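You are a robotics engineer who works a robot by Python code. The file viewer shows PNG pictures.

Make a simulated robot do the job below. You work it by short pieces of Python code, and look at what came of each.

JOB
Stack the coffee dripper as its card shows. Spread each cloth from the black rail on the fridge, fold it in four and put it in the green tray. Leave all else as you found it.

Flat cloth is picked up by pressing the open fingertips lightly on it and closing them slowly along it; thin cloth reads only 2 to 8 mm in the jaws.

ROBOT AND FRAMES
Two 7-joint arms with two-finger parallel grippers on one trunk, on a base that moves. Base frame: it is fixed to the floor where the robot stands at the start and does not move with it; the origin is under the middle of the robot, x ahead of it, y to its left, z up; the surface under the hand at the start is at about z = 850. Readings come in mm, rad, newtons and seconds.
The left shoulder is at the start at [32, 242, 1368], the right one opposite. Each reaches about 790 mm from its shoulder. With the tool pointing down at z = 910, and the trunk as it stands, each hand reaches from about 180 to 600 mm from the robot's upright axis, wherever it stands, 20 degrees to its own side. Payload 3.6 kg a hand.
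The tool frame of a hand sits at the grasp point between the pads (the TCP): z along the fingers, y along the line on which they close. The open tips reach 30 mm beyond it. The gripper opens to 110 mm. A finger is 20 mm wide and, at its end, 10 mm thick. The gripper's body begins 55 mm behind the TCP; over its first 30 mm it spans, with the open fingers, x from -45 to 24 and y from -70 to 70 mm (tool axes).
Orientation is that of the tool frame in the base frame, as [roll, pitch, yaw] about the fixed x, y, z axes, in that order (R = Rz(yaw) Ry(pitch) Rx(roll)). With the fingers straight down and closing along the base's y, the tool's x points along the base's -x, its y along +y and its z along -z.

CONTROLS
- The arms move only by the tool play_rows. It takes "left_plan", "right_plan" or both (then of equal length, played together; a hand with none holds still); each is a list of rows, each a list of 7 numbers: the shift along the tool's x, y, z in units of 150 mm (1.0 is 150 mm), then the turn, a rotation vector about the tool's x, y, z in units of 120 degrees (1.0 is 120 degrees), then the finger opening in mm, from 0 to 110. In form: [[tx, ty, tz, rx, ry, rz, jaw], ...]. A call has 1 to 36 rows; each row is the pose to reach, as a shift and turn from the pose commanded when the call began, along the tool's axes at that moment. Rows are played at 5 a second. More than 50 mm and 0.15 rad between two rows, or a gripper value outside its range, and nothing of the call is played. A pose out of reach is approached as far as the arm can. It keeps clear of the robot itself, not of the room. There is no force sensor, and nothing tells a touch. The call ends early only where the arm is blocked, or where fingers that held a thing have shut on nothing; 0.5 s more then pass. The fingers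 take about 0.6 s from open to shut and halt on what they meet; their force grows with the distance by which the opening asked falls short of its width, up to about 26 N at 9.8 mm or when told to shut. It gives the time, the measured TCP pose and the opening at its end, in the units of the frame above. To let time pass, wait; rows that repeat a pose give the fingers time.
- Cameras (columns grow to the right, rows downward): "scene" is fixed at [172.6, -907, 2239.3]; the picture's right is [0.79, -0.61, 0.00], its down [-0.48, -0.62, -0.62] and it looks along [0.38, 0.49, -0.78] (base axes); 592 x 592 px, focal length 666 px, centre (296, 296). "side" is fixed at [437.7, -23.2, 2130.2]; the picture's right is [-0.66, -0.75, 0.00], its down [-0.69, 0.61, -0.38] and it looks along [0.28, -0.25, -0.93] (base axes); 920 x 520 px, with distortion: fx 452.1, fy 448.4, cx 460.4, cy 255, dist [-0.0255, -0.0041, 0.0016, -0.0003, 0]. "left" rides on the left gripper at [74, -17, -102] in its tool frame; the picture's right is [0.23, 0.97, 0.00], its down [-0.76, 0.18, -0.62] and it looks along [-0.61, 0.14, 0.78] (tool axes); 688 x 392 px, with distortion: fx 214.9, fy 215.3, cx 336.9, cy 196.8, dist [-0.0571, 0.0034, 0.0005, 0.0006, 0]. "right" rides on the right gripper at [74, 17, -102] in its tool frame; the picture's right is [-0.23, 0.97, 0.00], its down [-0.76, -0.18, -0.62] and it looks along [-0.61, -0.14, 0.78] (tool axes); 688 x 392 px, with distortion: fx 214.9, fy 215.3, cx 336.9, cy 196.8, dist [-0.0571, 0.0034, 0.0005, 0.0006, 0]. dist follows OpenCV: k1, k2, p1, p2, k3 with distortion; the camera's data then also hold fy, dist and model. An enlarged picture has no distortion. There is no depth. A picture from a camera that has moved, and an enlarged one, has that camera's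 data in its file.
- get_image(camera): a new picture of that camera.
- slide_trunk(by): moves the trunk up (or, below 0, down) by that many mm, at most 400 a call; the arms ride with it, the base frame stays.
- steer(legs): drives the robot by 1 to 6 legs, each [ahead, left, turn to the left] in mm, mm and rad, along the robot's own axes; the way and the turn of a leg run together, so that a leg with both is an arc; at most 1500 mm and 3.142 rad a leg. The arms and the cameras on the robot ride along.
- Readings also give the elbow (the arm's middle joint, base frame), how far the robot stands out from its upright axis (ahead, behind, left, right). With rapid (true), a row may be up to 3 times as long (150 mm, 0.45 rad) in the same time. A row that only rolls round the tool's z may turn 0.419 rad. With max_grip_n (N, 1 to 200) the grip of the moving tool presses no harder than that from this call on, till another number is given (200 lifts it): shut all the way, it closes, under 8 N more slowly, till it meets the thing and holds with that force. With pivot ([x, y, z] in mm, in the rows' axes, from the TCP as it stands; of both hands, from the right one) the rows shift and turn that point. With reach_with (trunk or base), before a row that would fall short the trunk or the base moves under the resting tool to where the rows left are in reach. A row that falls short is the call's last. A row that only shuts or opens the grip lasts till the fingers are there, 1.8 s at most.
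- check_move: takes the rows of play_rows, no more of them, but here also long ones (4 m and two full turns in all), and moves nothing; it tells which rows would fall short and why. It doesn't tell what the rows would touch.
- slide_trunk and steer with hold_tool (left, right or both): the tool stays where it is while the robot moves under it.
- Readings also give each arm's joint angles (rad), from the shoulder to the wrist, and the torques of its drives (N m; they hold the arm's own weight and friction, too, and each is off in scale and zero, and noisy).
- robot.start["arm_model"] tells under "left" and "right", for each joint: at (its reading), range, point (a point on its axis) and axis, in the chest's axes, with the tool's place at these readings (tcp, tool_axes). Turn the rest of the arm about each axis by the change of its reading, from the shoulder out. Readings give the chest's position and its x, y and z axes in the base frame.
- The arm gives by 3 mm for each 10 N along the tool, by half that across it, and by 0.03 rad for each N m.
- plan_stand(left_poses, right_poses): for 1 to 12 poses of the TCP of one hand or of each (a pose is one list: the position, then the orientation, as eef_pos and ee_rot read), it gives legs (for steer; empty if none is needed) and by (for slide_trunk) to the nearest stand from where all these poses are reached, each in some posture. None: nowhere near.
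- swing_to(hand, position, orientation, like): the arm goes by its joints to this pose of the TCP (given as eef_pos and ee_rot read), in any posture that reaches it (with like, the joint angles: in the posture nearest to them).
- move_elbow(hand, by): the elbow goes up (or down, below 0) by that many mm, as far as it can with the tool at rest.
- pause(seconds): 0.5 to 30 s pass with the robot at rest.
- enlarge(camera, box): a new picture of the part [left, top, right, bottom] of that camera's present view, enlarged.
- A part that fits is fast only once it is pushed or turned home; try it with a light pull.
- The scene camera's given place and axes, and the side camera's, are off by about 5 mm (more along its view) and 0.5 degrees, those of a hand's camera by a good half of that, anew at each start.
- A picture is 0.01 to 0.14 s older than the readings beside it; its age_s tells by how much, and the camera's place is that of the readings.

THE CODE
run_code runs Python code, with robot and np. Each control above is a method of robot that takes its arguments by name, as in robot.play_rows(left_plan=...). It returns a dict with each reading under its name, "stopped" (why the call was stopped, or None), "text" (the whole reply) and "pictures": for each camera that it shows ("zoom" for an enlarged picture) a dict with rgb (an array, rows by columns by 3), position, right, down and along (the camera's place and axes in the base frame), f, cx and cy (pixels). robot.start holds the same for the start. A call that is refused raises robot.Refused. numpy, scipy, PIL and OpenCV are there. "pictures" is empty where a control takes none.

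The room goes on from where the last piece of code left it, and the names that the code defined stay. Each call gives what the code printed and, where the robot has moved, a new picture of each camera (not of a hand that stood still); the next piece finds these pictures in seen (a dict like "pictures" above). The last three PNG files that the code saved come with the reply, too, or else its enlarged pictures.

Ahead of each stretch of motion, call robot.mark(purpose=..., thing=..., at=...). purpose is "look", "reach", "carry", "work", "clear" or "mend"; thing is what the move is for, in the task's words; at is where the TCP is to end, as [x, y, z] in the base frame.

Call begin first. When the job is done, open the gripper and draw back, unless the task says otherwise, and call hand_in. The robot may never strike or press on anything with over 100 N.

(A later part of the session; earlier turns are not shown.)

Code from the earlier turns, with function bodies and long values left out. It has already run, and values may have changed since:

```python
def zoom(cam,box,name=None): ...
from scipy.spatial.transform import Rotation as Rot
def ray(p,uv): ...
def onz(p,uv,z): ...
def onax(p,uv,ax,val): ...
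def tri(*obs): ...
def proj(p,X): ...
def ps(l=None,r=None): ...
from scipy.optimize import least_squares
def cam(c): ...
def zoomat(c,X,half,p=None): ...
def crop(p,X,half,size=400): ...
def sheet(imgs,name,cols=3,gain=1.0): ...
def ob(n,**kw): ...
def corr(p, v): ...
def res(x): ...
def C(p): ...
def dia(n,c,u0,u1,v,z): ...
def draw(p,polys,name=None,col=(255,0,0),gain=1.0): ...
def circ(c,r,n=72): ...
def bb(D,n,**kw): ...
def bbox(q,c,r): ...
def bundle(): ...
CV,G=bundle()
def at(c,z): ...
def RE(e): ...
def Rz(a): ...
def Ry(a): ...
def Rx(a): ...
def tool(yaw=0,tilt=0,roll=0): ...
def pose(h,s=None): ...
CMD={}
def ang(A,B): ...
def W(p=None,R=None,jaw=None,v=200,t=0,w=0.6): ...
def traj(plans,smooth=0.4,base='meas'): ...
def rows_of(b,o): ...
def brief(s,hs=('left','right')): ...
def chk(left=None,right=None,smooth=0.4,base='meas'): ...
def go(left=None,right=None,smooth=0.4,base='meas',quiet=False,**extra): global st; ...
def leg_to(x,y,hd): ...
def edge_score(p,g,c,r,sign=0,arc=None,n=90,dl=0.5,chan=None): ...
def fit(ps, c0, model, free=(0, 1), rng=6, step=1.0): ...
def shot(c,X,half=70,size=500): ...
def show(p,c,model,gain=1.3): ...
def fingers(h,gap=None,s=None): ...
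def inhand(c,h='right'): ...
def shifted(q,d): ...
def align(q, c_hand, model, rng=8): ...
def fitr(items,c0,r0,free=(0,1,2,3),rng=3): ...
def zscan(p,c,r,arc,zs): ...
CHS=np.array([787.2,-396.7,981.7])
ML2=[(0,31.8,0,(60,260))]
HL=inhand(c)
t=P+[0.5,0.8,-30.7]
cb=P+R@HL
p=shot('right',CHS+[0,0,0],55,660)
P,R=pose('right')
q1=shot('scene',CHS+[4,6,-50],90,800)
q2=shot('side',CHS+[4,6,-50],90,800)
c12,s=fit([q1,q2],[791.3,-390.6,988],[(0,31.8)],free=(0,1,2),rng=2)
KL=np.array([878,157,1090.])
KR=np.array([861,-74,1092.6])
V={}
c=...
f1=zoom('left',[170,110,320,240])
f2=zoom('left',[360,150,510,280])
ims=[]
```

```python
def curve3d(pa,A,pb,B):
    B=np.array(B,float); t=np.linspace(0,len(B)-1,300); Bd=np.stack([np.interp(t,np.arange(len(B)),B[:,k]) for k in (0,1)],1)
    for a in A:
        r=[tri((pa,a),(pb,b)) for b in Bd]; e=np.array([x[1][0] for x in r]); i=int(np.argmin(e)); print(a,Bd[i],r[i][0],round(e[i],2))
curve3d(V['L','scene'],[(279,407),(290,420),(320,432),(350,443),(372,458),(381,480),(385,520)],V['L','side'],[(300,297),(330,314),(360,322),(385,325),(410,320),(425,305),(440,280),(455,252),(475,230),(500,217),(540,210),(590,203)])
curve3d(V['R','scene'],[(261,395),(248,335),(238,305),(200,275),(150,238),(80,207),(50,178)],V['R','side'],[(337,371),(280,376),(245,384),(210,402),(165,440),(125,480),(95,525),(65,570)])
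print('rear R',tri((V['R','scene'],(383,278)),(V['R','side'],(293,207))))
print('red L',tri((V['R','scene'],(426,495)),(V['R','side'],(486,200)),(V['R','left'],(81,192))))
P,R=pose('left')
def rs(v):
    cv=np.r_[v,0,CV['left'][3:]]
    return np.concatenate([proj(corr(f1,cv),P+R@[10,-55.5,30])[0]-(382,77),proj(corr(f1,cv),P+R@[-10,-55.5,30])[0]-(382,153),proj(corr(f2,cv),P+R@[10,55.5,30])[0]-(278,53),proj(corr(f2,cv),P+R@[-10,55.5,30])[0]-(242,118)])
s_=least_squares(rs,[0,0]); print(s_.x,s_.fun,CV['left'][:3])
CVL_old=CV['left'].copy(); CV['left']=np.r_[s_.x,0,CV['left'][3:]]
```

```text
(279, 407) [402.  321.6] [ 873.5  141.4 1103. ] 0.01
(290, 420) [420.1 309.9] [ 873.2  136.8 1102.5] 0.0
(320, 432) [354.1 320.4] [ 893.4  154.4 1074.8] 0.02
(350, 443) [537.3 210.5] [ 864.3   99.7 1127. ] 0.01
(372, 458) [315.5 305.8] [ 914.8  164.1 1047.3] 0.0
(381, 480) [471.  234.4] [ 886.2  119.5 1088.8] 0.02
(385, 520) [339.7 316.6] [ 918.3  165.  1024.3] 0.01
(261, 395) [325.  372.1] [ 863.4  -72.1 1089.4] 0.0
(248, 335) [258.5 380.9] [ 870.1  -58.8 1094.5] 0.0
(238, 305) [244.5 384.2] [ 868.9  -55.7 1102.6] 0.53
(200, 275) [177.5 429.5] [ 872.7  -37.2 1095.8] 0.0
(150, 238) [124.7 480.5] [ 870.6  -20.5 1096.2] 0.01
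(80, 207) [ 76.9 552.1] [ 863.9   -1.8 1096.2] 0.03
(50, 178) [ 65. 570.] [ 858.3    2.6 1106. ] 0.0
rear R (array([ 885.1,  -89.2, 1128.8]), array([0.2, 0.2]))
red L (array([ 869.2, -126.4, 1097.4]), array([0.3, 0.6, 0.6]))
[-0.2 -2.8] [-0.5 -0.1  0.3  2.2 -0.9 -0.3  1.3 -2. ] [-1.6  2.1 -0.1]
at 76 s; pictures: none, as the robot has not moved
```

```python
robot.mark(purpose='reach',thing='black cloth',at=[850,-75,1100])
st=robot.steer(legs=[leg_to(92,-105,0.0)]); CMD.clear()
brief(st)
SG={'left':1,'right':-1}
def side(h,a=45,phi=0):
    s=SG[h]; a=np.radians(a); f=np.array([np.cos(a),-s*np.sin(a),0]); x=np.array([0,0,1.]); return Ry(phi)@np.stack([x,np.cross(f,x),f],1)
def tipW(T,R,**k): return W(np.array(T,float)-30*R[:,2],R,**k)
def tip(h): P,R=pose(h); return P+30*R[:,2]
KK={'left':np.array([878,148,1099.]),'right':np.array([858,-78,1089.])}
TG={h:KK[h]+[8,-SG[h]*20,7] for h in KK}
pl={}
for h in SG:
    s=SG[h]; Rf=side(h,45,5); P,R=pose(h); Tpre=TG[h]-75*Rf[:,2]; Ppre=Tpre-30*Rf[:,2]
    r0=-10 if h=='right' else 0
    pl[h]=[W(P+(Ppre-P)*k+[0,0,0],tool(-s*45*k,(20 if h=='right' else 0)*(1-k)+85*k,s*(180*k+(25*(1-k) if h=='right' else 0))),55,w=0.7) for k in (0.33,0.66)]+[W(Ppre,Rf,55,w=0.7)]
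    print(h,Ppre,np.degrees(ang(tool(-s*45,85,s*180),Rf)))
full={h:pl[h]+[tipW(TG[h],side(h,45,5))] for h in pl}
chk(**full)
lift={h:[tipW([760,TG[h][1],1230],side(h,45,40)),tipW([660,TG[h][1]-40,1360],side(h,45,75)),tipW([620,TG[h][1]-140,1200],side(h,40,90)),tipW([690,TG[h][1]-160,1100],side(h,40,90)),tipW([450,TG[h][1]-160,875],side(h,35,90))] for h in SG}
chk(**{h:full[h]+lift[h] for h in SG})
```

```text
left [ 610.   -62.6 1182.2] [-3.14, 0.0, 3.137] gap 109.9 elbow [ 455.1  168.9 1288.9] q [2.281, 0.208, -1.585, 1.225, 2.861, -2.293, 1.906]
right [ 644.6 -477.7 1099.4] [-2.984, 0.318, -2.857] gap 50.6 elbow [ 337.9 -610.  1211.9] q [2.248, 1.072, -1.754, 1.712, 2.166, -1.861, 0.951]
t 77.2 stopped None base [95.2, -109.7, -0.002] chest [164.0, -108.2, 1139.3]
left [ 812.   202.2 1112.5] 3.8257978291839314
right [ 792.  -132.2 1102.5] 3.8257978291839314
32 rows: left hand would fall short: row 25, 26, 27, 28, 29, 30, 31, 32 (row 25: the arm is stretched; short by 8.0 mm and 3.281 rad; another posture of the arm reaches the last pose; with reach_with the robot looks for a place from which the rows are in reach)
right hand would fall short: row 28 (row 28: the arm is stretched; short by 7.0 mm and 2.601 rad; another posture of the arm reaches the last pose; with reach_with the robot looks for a place from which the rows are in reach)
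59 rows: left hand would fall short: row 16, 17, 18, 19, 20, 21, 22, 25, 26, 27, 28, 29, 30, 31, 32, 33, 34, 35, 36 (row 16: the arm is stretched; short by 14.0 mm and 3.229 rad; another posture of the arm reaches the last pose; with reach_with the robot looks for a place from which the rows are in reach)
right hand would fall short: row 22, 23, 24, 25, 26, 27, 28, 29, 30, 31, 32, 33, 34, 35, 36 (row 22: the arm is stretched; short by 55.0 mm and 4.939 rad; another posture of the arm reaches the last pose; with reach_with the robot looks for a place from which the rows are in reach)
at 77 s; pictures: scene, right, left, side
```

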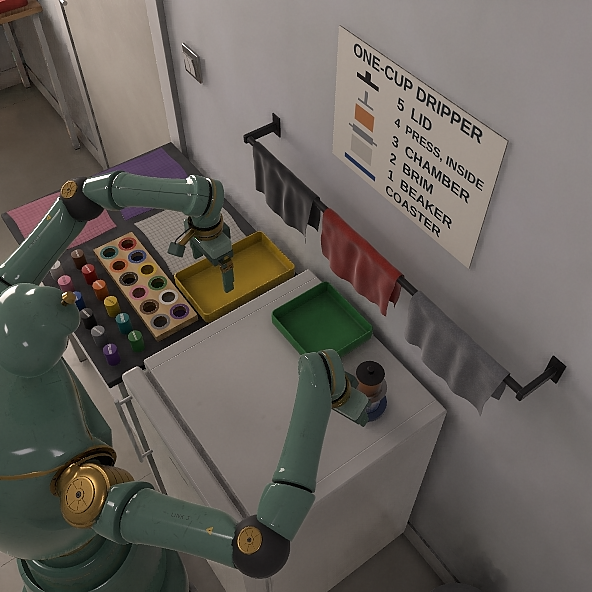

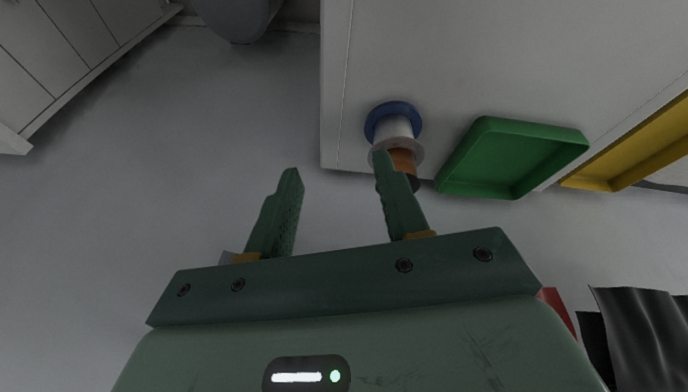

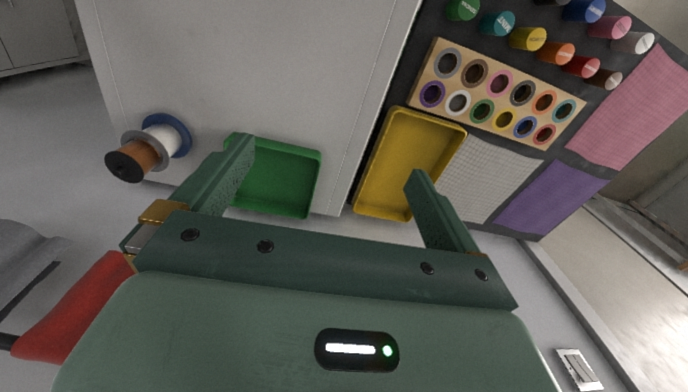

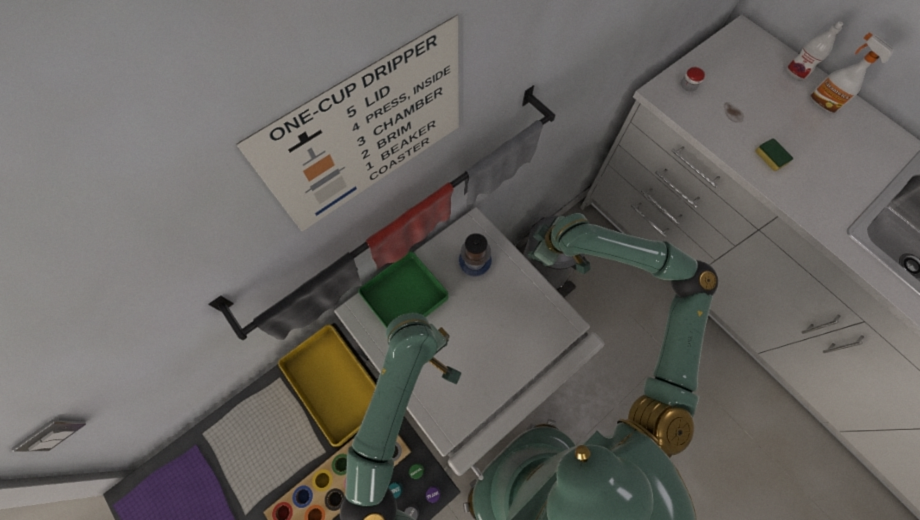

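```python
def rows_of(b,o):
    p0,R0=b[0],b[1]; prev=np.zeros(3); out=[]
    for p,R,j in o:
        rv=Rot.from_matrix(R0.T@R).as_rotvec(); n=np.linalg.norm(rv)
        if n>1e-6:
            alt=rv*(1-2*np.pi/n)
            if np.linalg.norm(alt-prev)<np.linalg.norm(rv-prev): rv=alt
        prev=rv; out.append(list(map(float,np.r_[R0.T@(p-p0)/150,rv/np.radians(120),np.clip(j,0,110)])))
    return out
AM=robot.start['arm_model']
def fk(h,q,chest=None):
    m=AM[h]; cp,cR=chest or (np.array(st['chest position']),np.array(st['chest axes']).T)
    R=np.eye(3);t=np.zeros(3);pts=[];axs=[]
    for i in range(7):
        a=np.array(m['axis'][i]);a=a/np.linalg.norm(a);p=np.array(m['point'][i])
        pts.append(cp+cR@(R@p+t));axs.append(cR@R@a)
        Ri=Rot.from_rotvec(a*(q[i]-m['at'][i])).as_matrix(); t=R@(p-Ri@p)+t; R=R@Ri
    return cp+cR@(R@np.array(m['tcp'])+t),cR@R@np.array(m['tool_axes']).T,np.array(pts),np.array(axs)
for h in SG:
    P,R,pts,_=fk(h,st[h+'_joint angles']); print(P-pose(h)[0],np.degrees(ang(R,pose(h)[1])),pts[3],st[h+'_elbow'])
def ik(h,q,p,R,chest=None):
    q=np.array(q,float);rg=np.array(AM[h]['range'])
    for it in range(60):
        P,Rr,pts,axs=fk(h,q,chest); e=np.r_[(p-P)/300,Rot.from_matrix(R@Rr.T).as_rotvec()]
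        if np.linalg.norm(e)<1e-3: break
        J=np.vstack([np.cross(axs,P-pts).T/300,axs.T]); w=np.ones(7)
        for _ in range(3):
            dq=w*(J.T@np.linalg.solve((J*w)@J.T+1e-3*np.eye(6),e))
            bad=((q+dq>rg[:,1])&(dq>0))|((q+dq<rg[:,0])&(dq<0))
            if not bad.any(): break
            w[bad]=0.01
        q=np.clip(q+dq*min(1,0.2/np.abs(dq).max()),rg[:,0],rg[:,1])
    return q,np.linalg.norm(e[:3])*300,np.linalg.norm(e[3:]),pts
def sim(plans,every=3,chest=None,smooth=0.4):
    tr=traj(plans,smooth)
    for h in tr:
        q=st[h+'_joint angles']; o=tr[h][1]
        for i,(p,R,j) in enumerate(o):
            q,ep,er,pts=ik(h,q,p,R,chest)
            if i%every==0 or i==len(o)-1 or ep>2 or er>0.02: print(h[0],i,p.round(),'q',' '.join('%.2f'%a for a in q),'el',pts[3].round(),'wr',pts[5].round(),'' if ep<2 and er<0.02 else 'SHORT %.0f %.2f'%(ep,er))
chk(**full)
sim({h:full[h]+lift[h] for h in SG},4)
```

```text
[-0.7  0.3  0.4] 0.06946692082225485 [ 455.1  168.4 1289.2] [455.1, 168.9, 1288.9]
[-0.7  0.2  0.6] 0.0616815507542085 [ 338.1 -610.7 1211.6] [337.9, -610.0, 1211.9]
32 rows: left hand would fall short: row 28, 29, 30, 31, 32 (row 28: joint 7 at its end (1 is at the shoulder); short by 16.0 mm and 0.192 rad; another posture of the arm reaches the last pose; with reach_with the robot looks for a place from which the rows are in reach)
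l 0 [ 612.  -60. 1182.] q 2.27 0.21 -1.57 1.23 2.84 -2.30 1.88 el [ 456.  170. 1287.] wr [ 609.  -61. 1372.] 
l 4 [ 637.  -27. 1173.] q 2.13 0.32 -1.37 1.39 2.56 -2.38 1.48 el [ 468.  202. 1250.] wr [ 598.  -32. 1359.] 
l 8 [ 664.    8. 1164.] q 1.88 0.42 -1.06 1.56 2.25 -2.44 0.95 el [ 476.  235. 1184.] wr [ 590.   18. 1338.] 
l 12 [ 691.   44. 1154.] q 1.59 0.42 -0.70 1.69 1.93 -2.47 0.28 el [ 476.  244. 1106.] wr [ 586.   70. 1310.] 
l 16 [ 719.   80. 1145.] q 1.32 0.36 -0.36 1.76 1.55 -2.30 -0.63 el [ 463.  232. 1034.] wr [ 588.  128. 1274.] 
l 20 [ 747.  117. 1135.] q 1.18 0.36 -0.14 1.71 1.42 -1.95 -1.57 el [445. 240. 999.] wr [ 606.  196. 1235.] 
l 24 [ 778.  157. 1124.] q 1.07 0.36 0.03 1.59 1.40 -1.56 -2.50 el [426. 243. 970.] wr [ 626.  258. 1179.] 
l 27 [ 801.  188. 1116.] q 1.08 0.24 0.28 1.39 1.53 -1.61 -3.00 el [420. 256. 971.] wr [ 652.  306. 1137.] SHORT 11 0.20
l 28 [ 810.  194. 1114.] q 1.12 0.15 0.42 1.32 1.53 -1.74 -3.00 el [431. 229. 969.] wr [ 662.  313. 1123.] SHORT 24 0.38
l 29 [ 828.  185. 1111.] q 1.15 0.13 0.42 1.24 1.50 -1.71 -3.00 el [438. 219. 973.] wr [ 677.  303. 1112.] SHORT 34 0.51
l 30 [ 849.  163. 1112.] q 1.16 0.17 0.28 1.18 1.49 -1.54 -3.00 el [442. 226. 984.] wr [ 693.  284. 1116.] SHORT 32 0.54
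l 31 [ 848.  150. 1126.] q 1.21 0.20 0.20 1.16 1.49 -1.53 -3.00 el [448. 232. 999.] wr [ 698.  276. 1138.] SHORT 26 0.43
l 32 [ 826.  149. 1151.] q 1.27 0.22 0.19 1.19 1.53 -1.68 -3.00 el [ 456.  238. 1021.] wr [ 691.  280. 1185.] SHORT 11 0.20
l 36 [ 736.  145. 1256.] q 1.58 0.40 -0.08 1.24 1.99 -2.22 -2.22 el [ 473.  253. 1112.] wr [ 638.  279. 1348.] 
l 40 [ 667.  114. 1360.] q 2.10 0.45 -0.58 0.84 2.67 -2.56 -1.55 el [ 449.  253. 1254.] wr [ 621.  248. 1487.] 
l 44 [ 631.   40. 1273.] q 1.88 0.49 -0.69 1.27 2.74 -2.39 -1.25 el [ 464.  263. 1191.] wr [ 619.  166. 1415.] 
l 48 [ 673.   -8. 1145.] q 1.58 0.36 -0.63 1.30 2.43 -2.28 -1.39 el [ 481.  227. 1105.] wr [ 673.  114. 1290.] 
l 52 [ 594.  -14. 1034.] q 1.20 0.49 -0.59 1.82 2.26 -2.13 -1.32 el [ 435.  266. 1004.] wr [ 594.  103. 1184.] 
l 56 [479. -15. 926.] q 0.74 0.60 -0.57 2.29 1.98 -2.02 -1.29 el [344. 295. 920.] wr [ 479.   96. 1081.] 
l 58 [450. -15. 900.] q 0.60 0.61 -0.56 2.37 1.87 -2.00 -1.31 el [313. 298. 902.] wr [ 450.   94. 1055.] 
r 0 [ 646. -475. 1099.] q 2.24 1.07 -1.75 1.72 2.15 -1.85 0.92 el [ 339. -610. 1211.] wr [ 579. -462. 1277.] 
r 4 [ 664. -432. 1100.] q 2.15 1.05 -1.65 1.82 1.94 -1.69 0.52 el [ 350. -606. 1201.] wr [ 569. -427. 1264.] 
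r 8 [ 684. -386. 1100.] q 2.04 1.01 -1.56 1.86 1.77 -1.50 0.01 el [ 364. -600. 1188.] wr [ 567. -403. 1249.] 
r 12 [ 704. -339. 1101.] q 1.95 0.96 -1.50 1.88 1.58 -1.31 -0.43 el [ 381. -589. 1175.] wr [ 571. -378. 1231.] 
r 16 [ 724. -292. 1101.] q 1.87 0.89 -1.48 1.88 1.35 -1.10 -0.82 el [ 399. -574. 1161.] wr [ 577. -351. 1206.] 
r 20 [ 745. -244. 1101.] q 1.81 0.80 -1.48 1.81 1.17 -0.85 -1.27 el [ 418. -555. 1149.] wr [ 596. -329. 1183.] 
r 24 [ 767. -191. 1102.] q 1.72 0.69 -1.48 1.72 0.79 -0.60 -1.55 el [ 441. -526. 1127.] wr [ 616. -297. 1147.] 
r 28 [ 791. -137. 1102.] q 1.68 0.54 -1.51 1.50 0.46 -0.25 -1.85 el [ 464. -485. 1114.] wr [ 654. -268. 1117.] 
r 32 [ 813.  -79. 1144.] q 2.09 0.28 -1.97 1.24 0.77 -0.07 -1.70 el [ 477. -412. 1221.] wr [ 684. -214. 1181.] 
r 36 [ 736.  -84. 1256.] q 2.71 0.06 -2.56 1.26 0.30 0.58 -0.53 el [ 384. -354. 1375.] wr [ 638. -218. 1348.] 
r 40 [ 667. -114. 1360.] q 2.78 0.04 -2.55 0.85 -0.15 1.48 -0.19 el [ 368. -348. 1388.] wr [ 621. -248. 1487.] 
r 44 [ 631. -186. 1273.] q 2.83 0.27 -2.57 1.26 -0.24 1.46 -0.15 el [ 351. -419. 1390.] wr [ 619. -312. 1415.] 
r 48 [ 673. -233. 1145.] q 2.58 0.38 -2.56 1.29 -0.33 1.34 -0.21 el [ 403. -451. 1333.] wr [ 673. -355. 1290.] 
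r 52 [ 594. -236. 1034.] q 2.57 0.57 -2.57 1.82 -0.41 0.84 -0.00 el [ 386. -507. 1314.] wr [ 594. -353. 1184.] 
r 56 [ 479. -235.  926.] q 2.41 0.76 -2.57 2.29 -1.10 0.40 0.73 el [ 385. -555. 1258.] wr [ 479. -346. 1081.] 
r 58 [ 450. -235.  900.] q 2.32 0.79 -2.57 2.37 -1.53 0.36 1.11 el [ 390. -562. 1236.] wr [ 450. -344. 1055.]
at 77 s; pictures: scene, side
```

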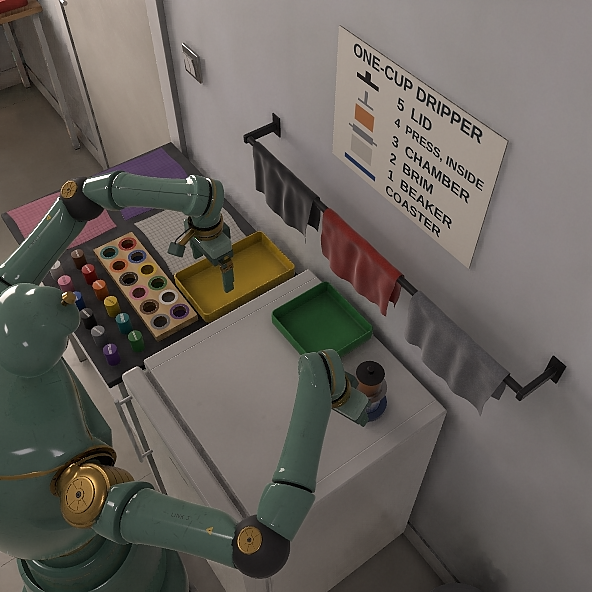

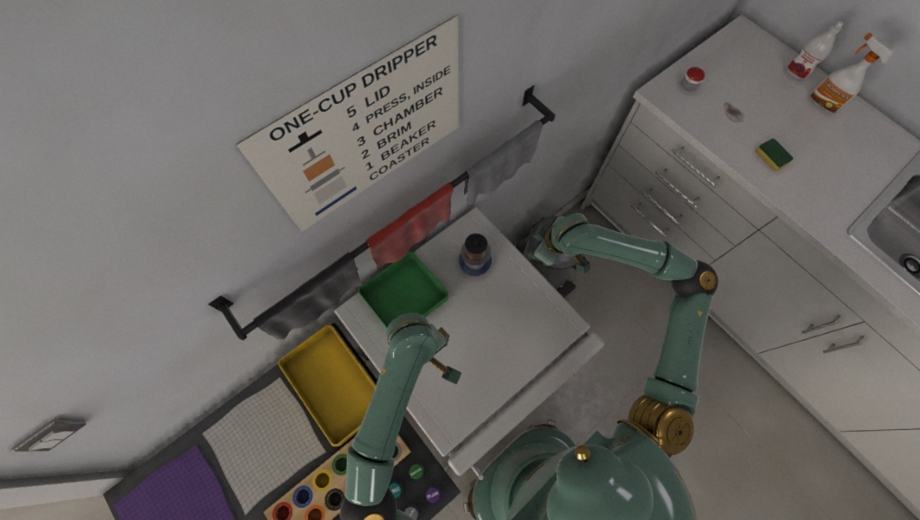

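```python
def side(h,a=45,phi=0):
    s=SG[h]; a=np.radians(a); f=np.array([np.cos(a),-s*np.sin(a),0]); x=np.array([0,0,-1.]); return Ry(phi)@np.stack([x,np.cross(f,x),f],1)
pl={}
for h in SG:
    Rf=side(h,45,15); Tpre=TG[h]-75*Rf[:,2]
    pl[h]=[tipW(Tpre,Rf,jaw=55,w=0.6)]
full={h:pl[h]+[tipW(TG[h],side(h,45,15))] for h in pl}
chk(**full)
lift={h:[tipW([760,TG[h][1],1230],side(h,45,40)),tipW([660,TG[h][1]-40,1360],side(h,45,65)),tipW([620,TG[h][1]-140,1200],side(h,40,70)),tipW([690,TG[h][1]-160,1100],side(h,40,75)),tipW([450,TG[h][1]-160,875],side(h,35,85))] for h in SG}
chk(**{h:full[h]+lift[h] for h in SG})
sim({h:full[h]+lift[h] for h in SG},4)
```

```text
17 rows: every row is in reach
42 rows: every row is in reach
l 0 [ 614.  -57. 1181.] q 2.26 0.23 -1.56 1.25 2.81 -2.27 1.88 el [ 456.  176. 1285.] wr [ 609.  -54. 1371.] 
l 4 [ 674.   20. 1164.] q 1.98 0.56 -1.23 1.54 2.22 -1.99 1.50 el [ 455.  274. 1205.] wr [ 606.   65. 1336.] 
l 8 [ 738.  104. 1146.] q 1.59 0.77 -0.86 1.59 1.82 -1.52 0.82 el [ 423.  335. 1113.] wr [ 623.  194. 1268.] 
l 12 [ 803.  186. 1129.] q 1.30 0.73 -0.51 1.24 1.99 -1.16 -0.13 el [ 412.  331. 1051.] wr [ 672.  314. 1178.] 
l 16 [ 830.  149. 1150.] q 1.45 0.60 -0.57 1.06 1.99 -1.21 -0.09 el [ 445.  296. 1076.] wr [ 706.  284. 1201.] 
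l 20 [ 728.  142. 1267.] q 1.80 0.75 -0.77 1.25 2.26 -1.67 0.71 el [ 426.  331. 1164.] wr [ 632.  277. 1360.] 
l 24 [ 649.  100. 1360.] q 2.19 0.64 -0.99 1.08 2.69 -2.08 1.30 el [ 419.  299. 1260.] wr [ 592.  233. 1483.] 
l 28 [ 618.   19. 1238.] q 1.94 0.73 -1.02 1.64 2.43 -1.74 1.46 el [ 427.  322. 1195.] wr [ 568.  143. 1373.] 
l 32 [ 668.  -12. 1114.] q 1.69 0.64 -1.07 1.58 2.23 -1.59 1.32 el [ 451.  298. 1131.] wr [ 631.  109. 1256.] 
l 36 [ 562.  -14. 1007.] q 1.46 0.84 -1.14 2.08 2.00 -1.40 1.52 el [ 405.  349. 1080.] wr [ 536.  102. 1155.] 
l 40 [455. -15. 907.] q 1.20 0.95 -1.26 2.41 1.63 -1.27 1.70 el [ 361.  372. 1035.] wr [ 441.   95. 1061.] 
l 41 [448. -15. 899.] q 1.18 0.96 -1.27 2.42 1.59 -1.26 1.71 el [ 358.  372. 1031.] wr [ 434.   94. 1055.] 
r 0 [ 648. -470. 1100.] q 2.24 1.07 -1.74 1.72 2.15 -1.83 0.94 el [ 340. -610. 1211.] wr [ 580. -462. 1277.] 
r 4 [ 692. -369. 1104.] q 2.09 0.98 -1.61 1.76 1.93 -1.40 0.87 el [ 370. -593. 1198.] wr [ 587. -411. 1258.] 
r 8 [ 739. -261. 1109.] q 1.91 0.82 -1.51 1.72 1.60 -0.93 0.81 el [ 413. -558. 1171.] wr [ 611. -352. 1217.] 
r 12 [ 786. -153. 1114.] q 1.72 0.56 -1.42 1.51 1.25 -0.47 0.71 el [ 460. -493. 1127.] wr [ 654. -281. 1161.] 
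r 16 [ 816.  -79. 1143.] q 1.84 0.30 -1.50 1.18 1.56 -0.45 0.55 el [ 487. -416. 1160.] wr [ 692. -214. 1193.] 
r 20 [ 728.  -86. 1267.] q 2.16 0.34 -1.44 1.26 2.08 -1.01 0.92 el [ 461. -429. 1254.] wr [ 632. -221. 1360.] 
r 24 [ 649. -128. 1360.] q 2.39 0.35 -1.41 1.09 2.64 -1.55 1.21 el [ 426. -430. 1316.] wr [ 592. -262. 1482.] 
r 28 [ 618. -206. 1238.] q 2.25 0.73 -1.47 1.63 2.52 -1.40 1.27 el [ 404. -537. 1255.] wr [ 568. -330. 1373.] 
r 32 [ 668. -236. 1114.] q 1.99 0.76 -1.52 1.57 2.44 -1.32 1.06 el [ 420. -545. 1192.] wr [ 631. -358. 1256.] 
r 36 [ 562. -236. 1007.] q 1.88 0.98 -1.64 2.08 2.13 -1.07 1.25 el [ 377. -594. 1156.] wr [ 536. -352. 1155.] 
r 40 [ 455. -235.  907.] q 1.70 1.09 -1.81 2.41 1.65 -0.91 1.52 el [ 350. -614. 1117.] wr [ 441. -345. 1061.] 
r 41 [ 448. -235.  899.] q 1.68 1.09 -1.82 2.43 1.60 -0.91 1.54 el [ 349. -614. 1114.] wr [ 434. -344. 1055.]
at 77 s; pictures: scene, side
```

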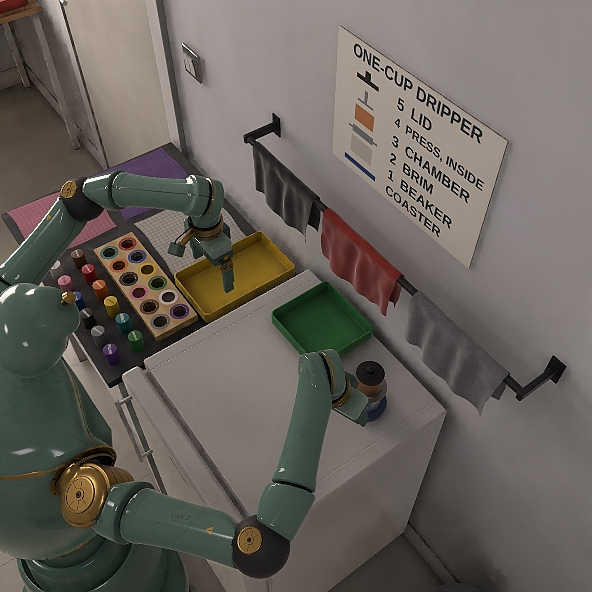

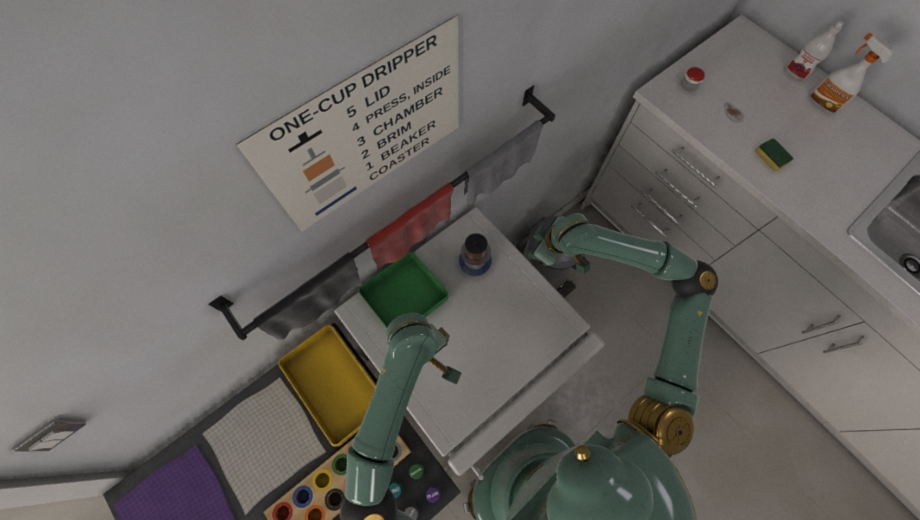

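```python
robot.mark(purpose='reach',thing='black cloth',at=[845,-79,1101])
go(**pl)
V={}
for h in SG:
    V[h]=shot(h,KK[h]+[0,0,10],75,800)
    V[h,'scene']=shot('scene',KK[h]+[0,0,20],70,600); V[h,'side']=shot('side',KK[h]+[0,0,20],70,600)
sheet([draw(V[h],[[KK[h]]]+fingers(h),gain=1.7) for h in SG],'p0.png',2)
sheet([draw(V[h,c],[[KK[h]]]+fingers(h),gain=1.7) for h in SG for c in ('scene','side')],'p1.png',2)
```

```text
left [ 814.3  203.3 1125.4] [-2.347, 1.309, -3.131] gap 55.9 elbow [ 418.   323.  1045.9] q [1.295, 0.689, -0.443, 1.117, 2.091, -1.173, -0.325]
right [ 793.5 -130.5 1115.1] [2.364, 1.306, -3.131] gap 53.5 elbow [ 467.9 -476.  1119.2] q [1.689, 0.508, -1.403, 1.447, 1.22, -0.382, 0.653]
t 81.4 stopped None base [95.2, -109.4, -0.002] chest [164.4, -106.6, 1139.1]
 err left [0.  1.1 0.2] 0.17
 err right [-0.8  1.7 -0.1] 0.27
at 81 s; pictures: scene, right, left, side, p0.png, p1.png
```

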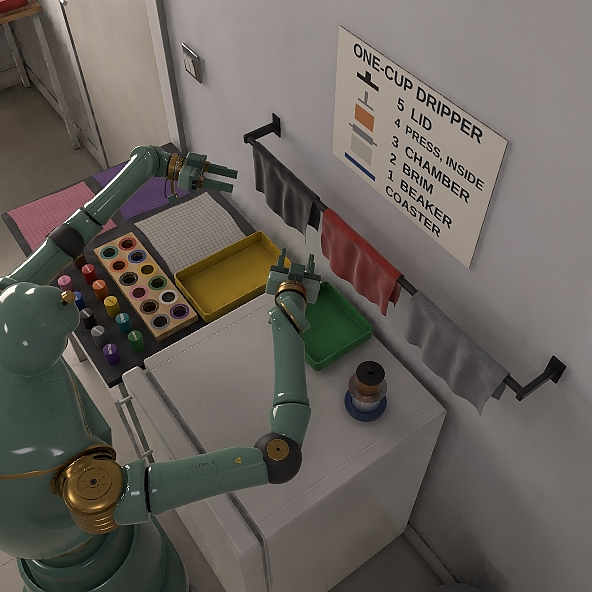

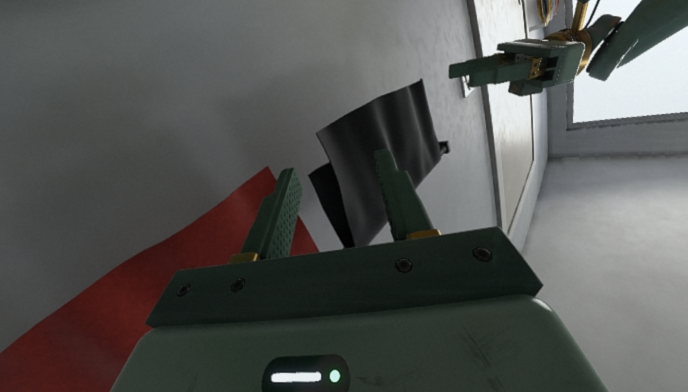

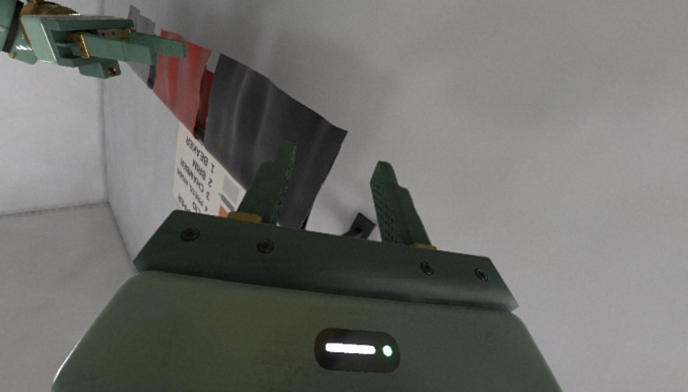

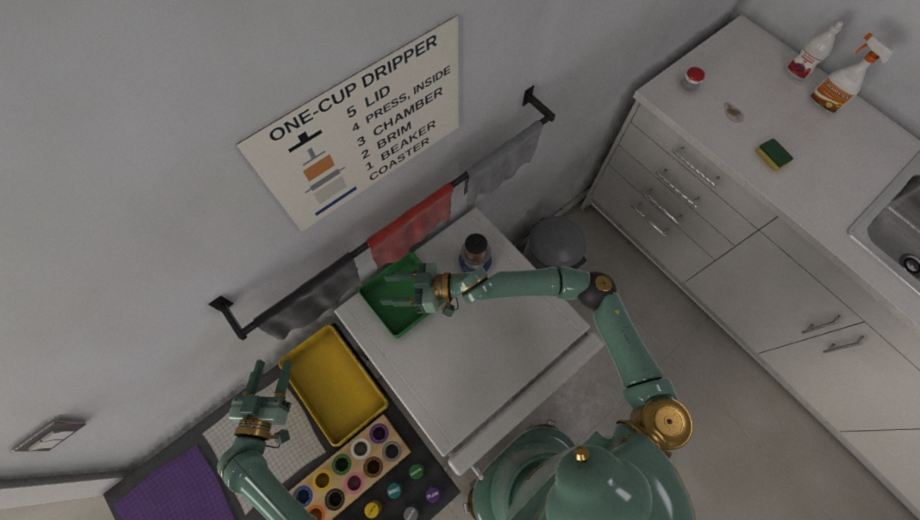

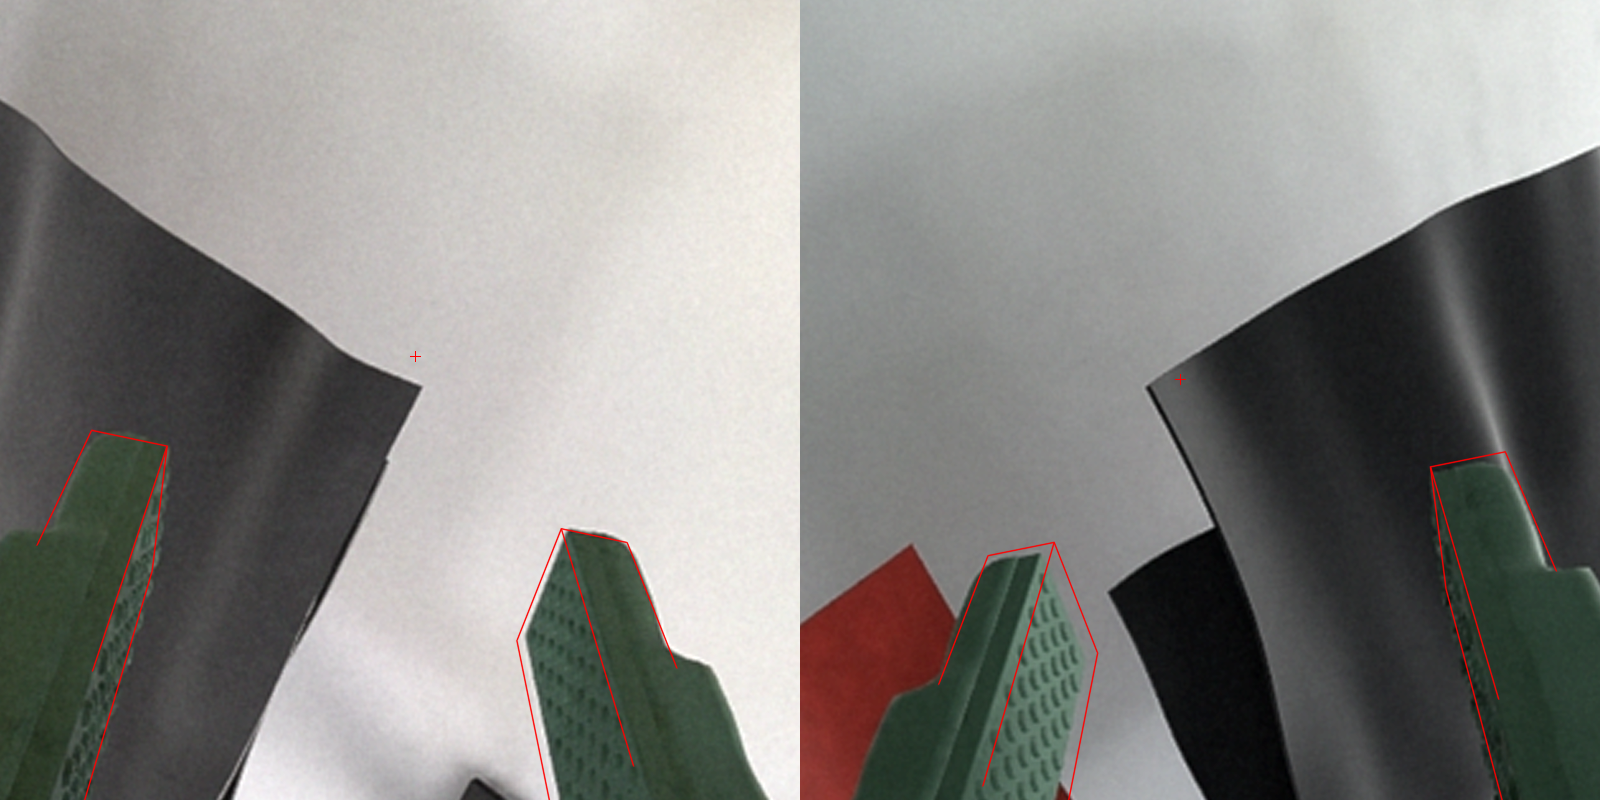

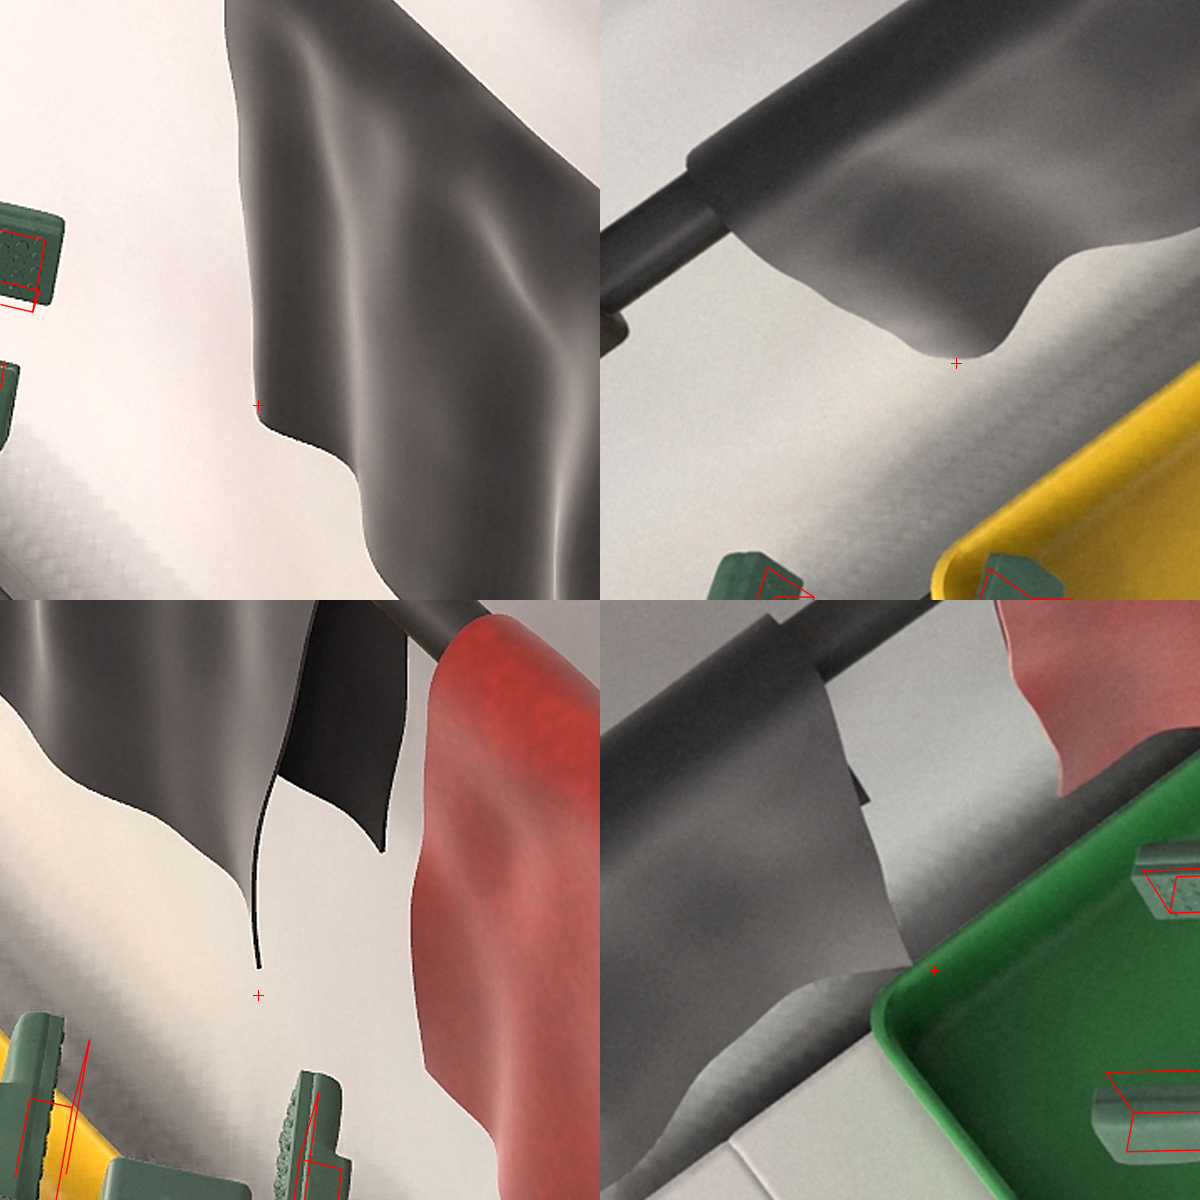

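```python
DF={'left':np.array([3,-2.3,0.]),'right':np.array([-1.3,5.5,2.6])}
rr=shot('right',KK['left'],60,600); ll=shot('left',KK['right'],60,600)
sheet([draw(rr,[[KK['left']+DF['left']-DF['right']]],gain=1.7),draw(ll,[[np.array([861.3,-74.1,1092.6])-DF['left']]],gain=1.7)],'p0.png',2)
print('R',tri((V['right'],(347,387)),(shifted(V['right','scene'],DF['right']),(259,368)),(shifted(V['right','side'],DF['right']),(311,366))))
print('R rear',tri((V['right'],(309,592)),(shifted(V['right','scene'],DF['right']),(382,252)),(shifted(V['right','side'],DF['right']),(269,203))))
print('L',tri((V['left'],(422,387)),(shifted(V['left','side'],DF['left']),(315,348))))
for x in (875,880,885,890,895,900): print(x,onax(V['left'],(422,387),0,x),onax(V['left'],(388,461),0,x))
```

```text
R (array([ 863.4,  -80. , 1088.6]), array([1.5, 1.2, 0.6]))
R rear (array([ 887.2,  -95.1, 1124.8]), array([1.4, 1.2, 0.5]))
L (array([ 880.8,  152.9, 1104.2]), array([2.2, 2.2]))
875 [ 875.   154.3 1102.5] [ 875.   154.1 1117.2]
880 [ 880.   150.9 1103.4] [ 880.   150.7 1118.5]
885 [ 885.   147.5 1104.3] [ 885.   147.3 1119.9]
890 [ 890.   144.2 1105.2] [ 890.   143.9 1121.2]
895 [ 895.   140.8 1106.1] [ 895.   140.5 1122.6]
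900 [ 900.   137.4 1107. ] [ 900.   137.2 1123.9]
at 81 s; pictures: p0.png
```

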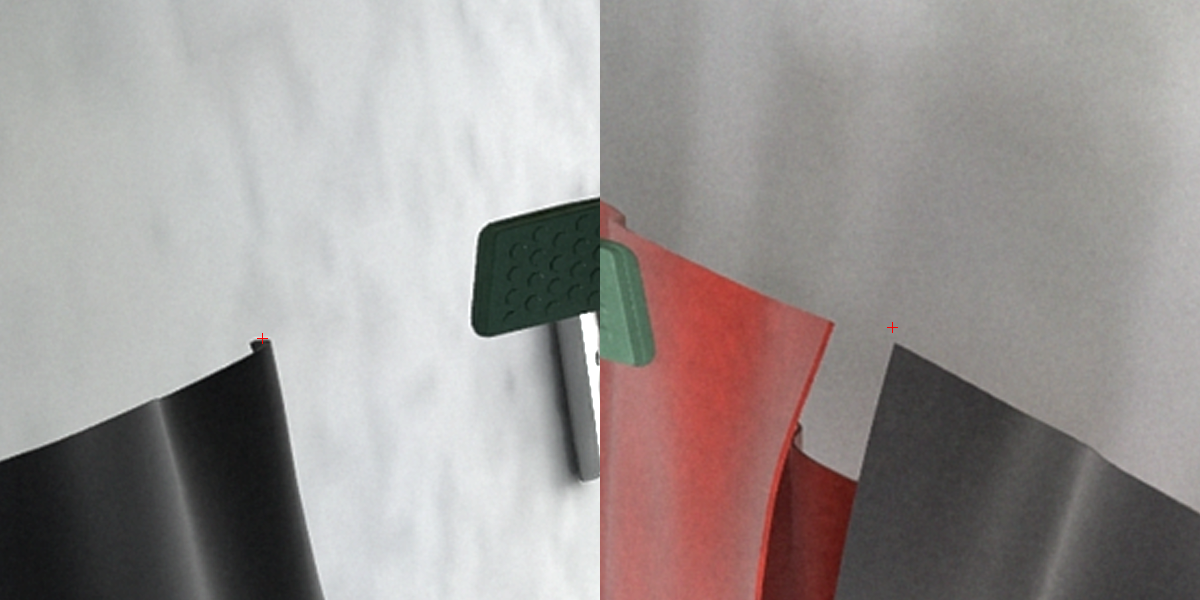

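```python
print('L',tri((V['left'],(422,387)),(shifted(rr,DF['left']-DF['right']),(250,346))))
TG={'left':np.array([887,126,1108.]),'right':np.array([875,-60,1100.])}
go(**{h:[tipW(TG[h],side(h,45,15),v=70)] for h in SG})
for h in SG: V[h]=shot(h,TG[h]+[0,0,10],60,800)
sheet([V[h]['rgb'] for h in SG],'p0.png',2,1.7)
```

```text
L (array([ 881.6,  150.1, 1101.8]), array([1.9, 1.9]))
left [ 866.4  146.9 1113.7] [-2.346, 1.309, -3.131] gap 55.9 elbow [ 458.8  265.1 1063. ] q [1.419, 0.478, -0.482, 0.848, 2.0, -1.124, -0.447]
right [ 854.6  -81.3 1104.8] [2.341, 1.307, 3.126] gap 53.5 elbow [ 493.1 -388.  1116.1] q [1.686, 0.215, -1.381, 0.972, 1.712, -0.332, 0.051]
t 83.4 stopped None base [95.2, -109.5, -0.002] chest [164.5, -106.7, 1139.1]
 err left [-0.1 -0.3  0.2] 0.16
 err right [ 0.1 -0.1 -0.7] 0.26
at 83 s; pictures: scene, right, left, side, p0.png
```

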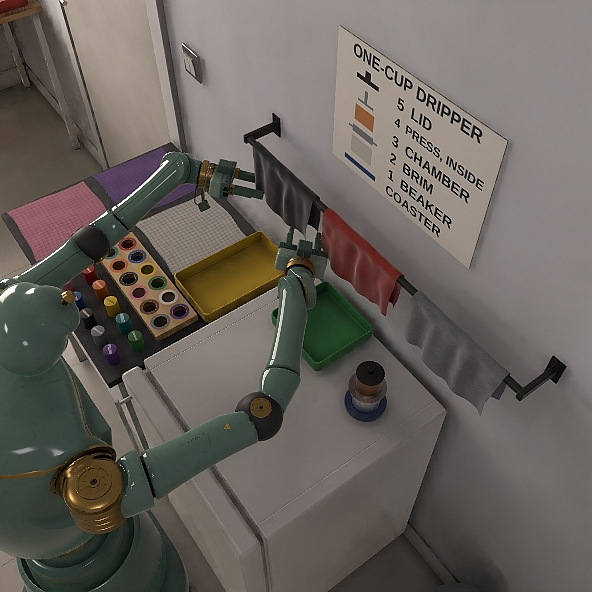

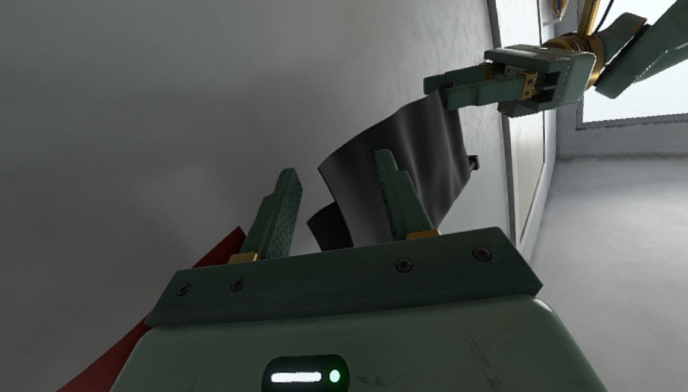

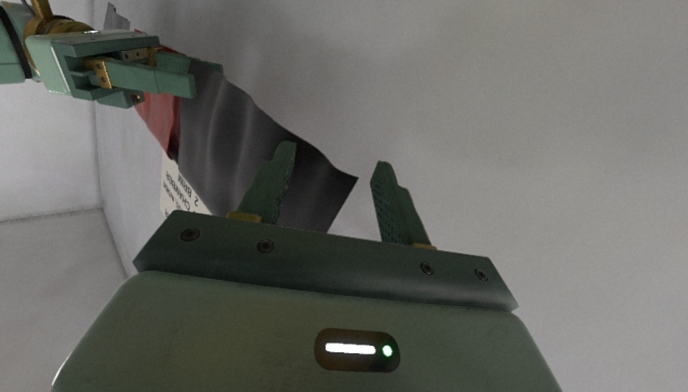

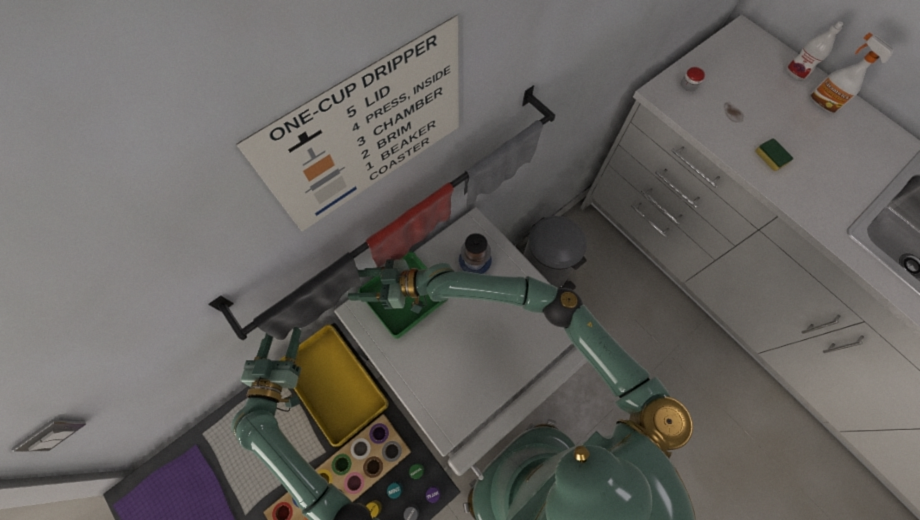

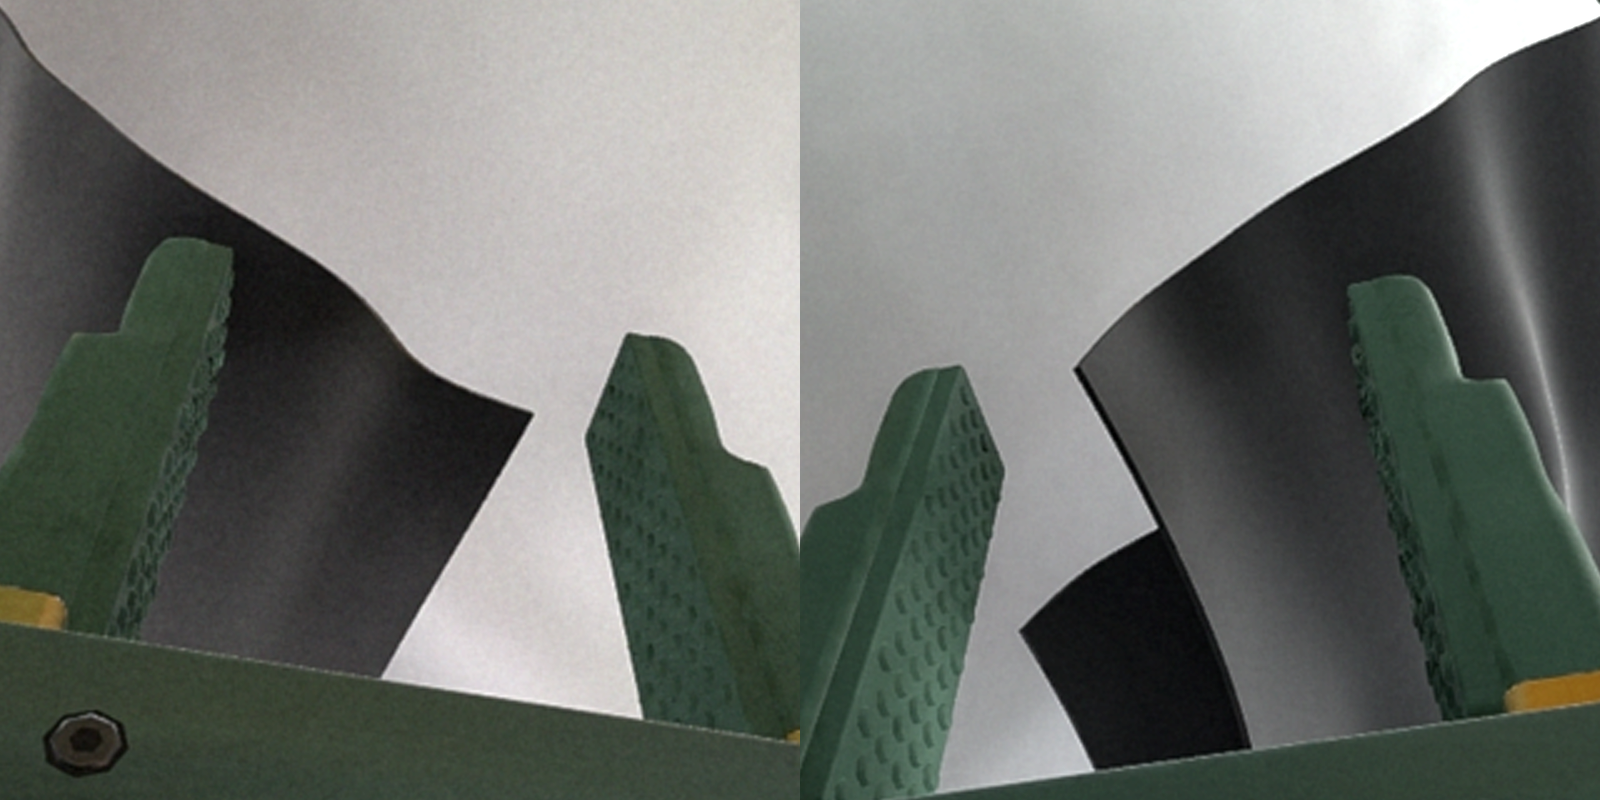

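```python
go(**{h:[W(jaw=0,t=1.0)] for h in SG},smooth=0)
def look2(name='p0.png',half=70,off=(0,0,10),gain=1.7):
    for h in SG: V[h]=shot(h,tip(h)+np.array(off),half,800)
    sheet([V[h]['rgb'] for h in SG],name,2,gain)
look2()
m=(tip('left')+tip('right'))/2
sheet([shot(c,m+[0,0,40],170,800)['rgb'] for c in ('scene','side')],'p1.png',2,1.5)
```

```text
left [ 866.1  147.2 1113.6] [-2.373, 1.308, 3.128] gap 2.2 elbow [ 458.9  265.9 1063.7] q [1.419, 0.48, -0.483, 0.852, 1.995, -1.126, -0.445]
right [ 854.4  -82.2 1105.3] [2.356, 1.307, -3.141] gap 2.4 elbow [ 493.2 -389.  1116.9] q [1.689, 0.218, -1.384, 0.977, 1.707, -0.333, 0.059]
t 90.4 stopped None base [95.2, -109.4, -0.002] chest [164.4, -106.6, 1139.1]
 err left [-0.3  0.3 -0.1] 0.42
 err right [-0.2 -0.9  0.5] 0.24
at 90 s; pictures: scene, right, left, side, p0.png, p1.png
```

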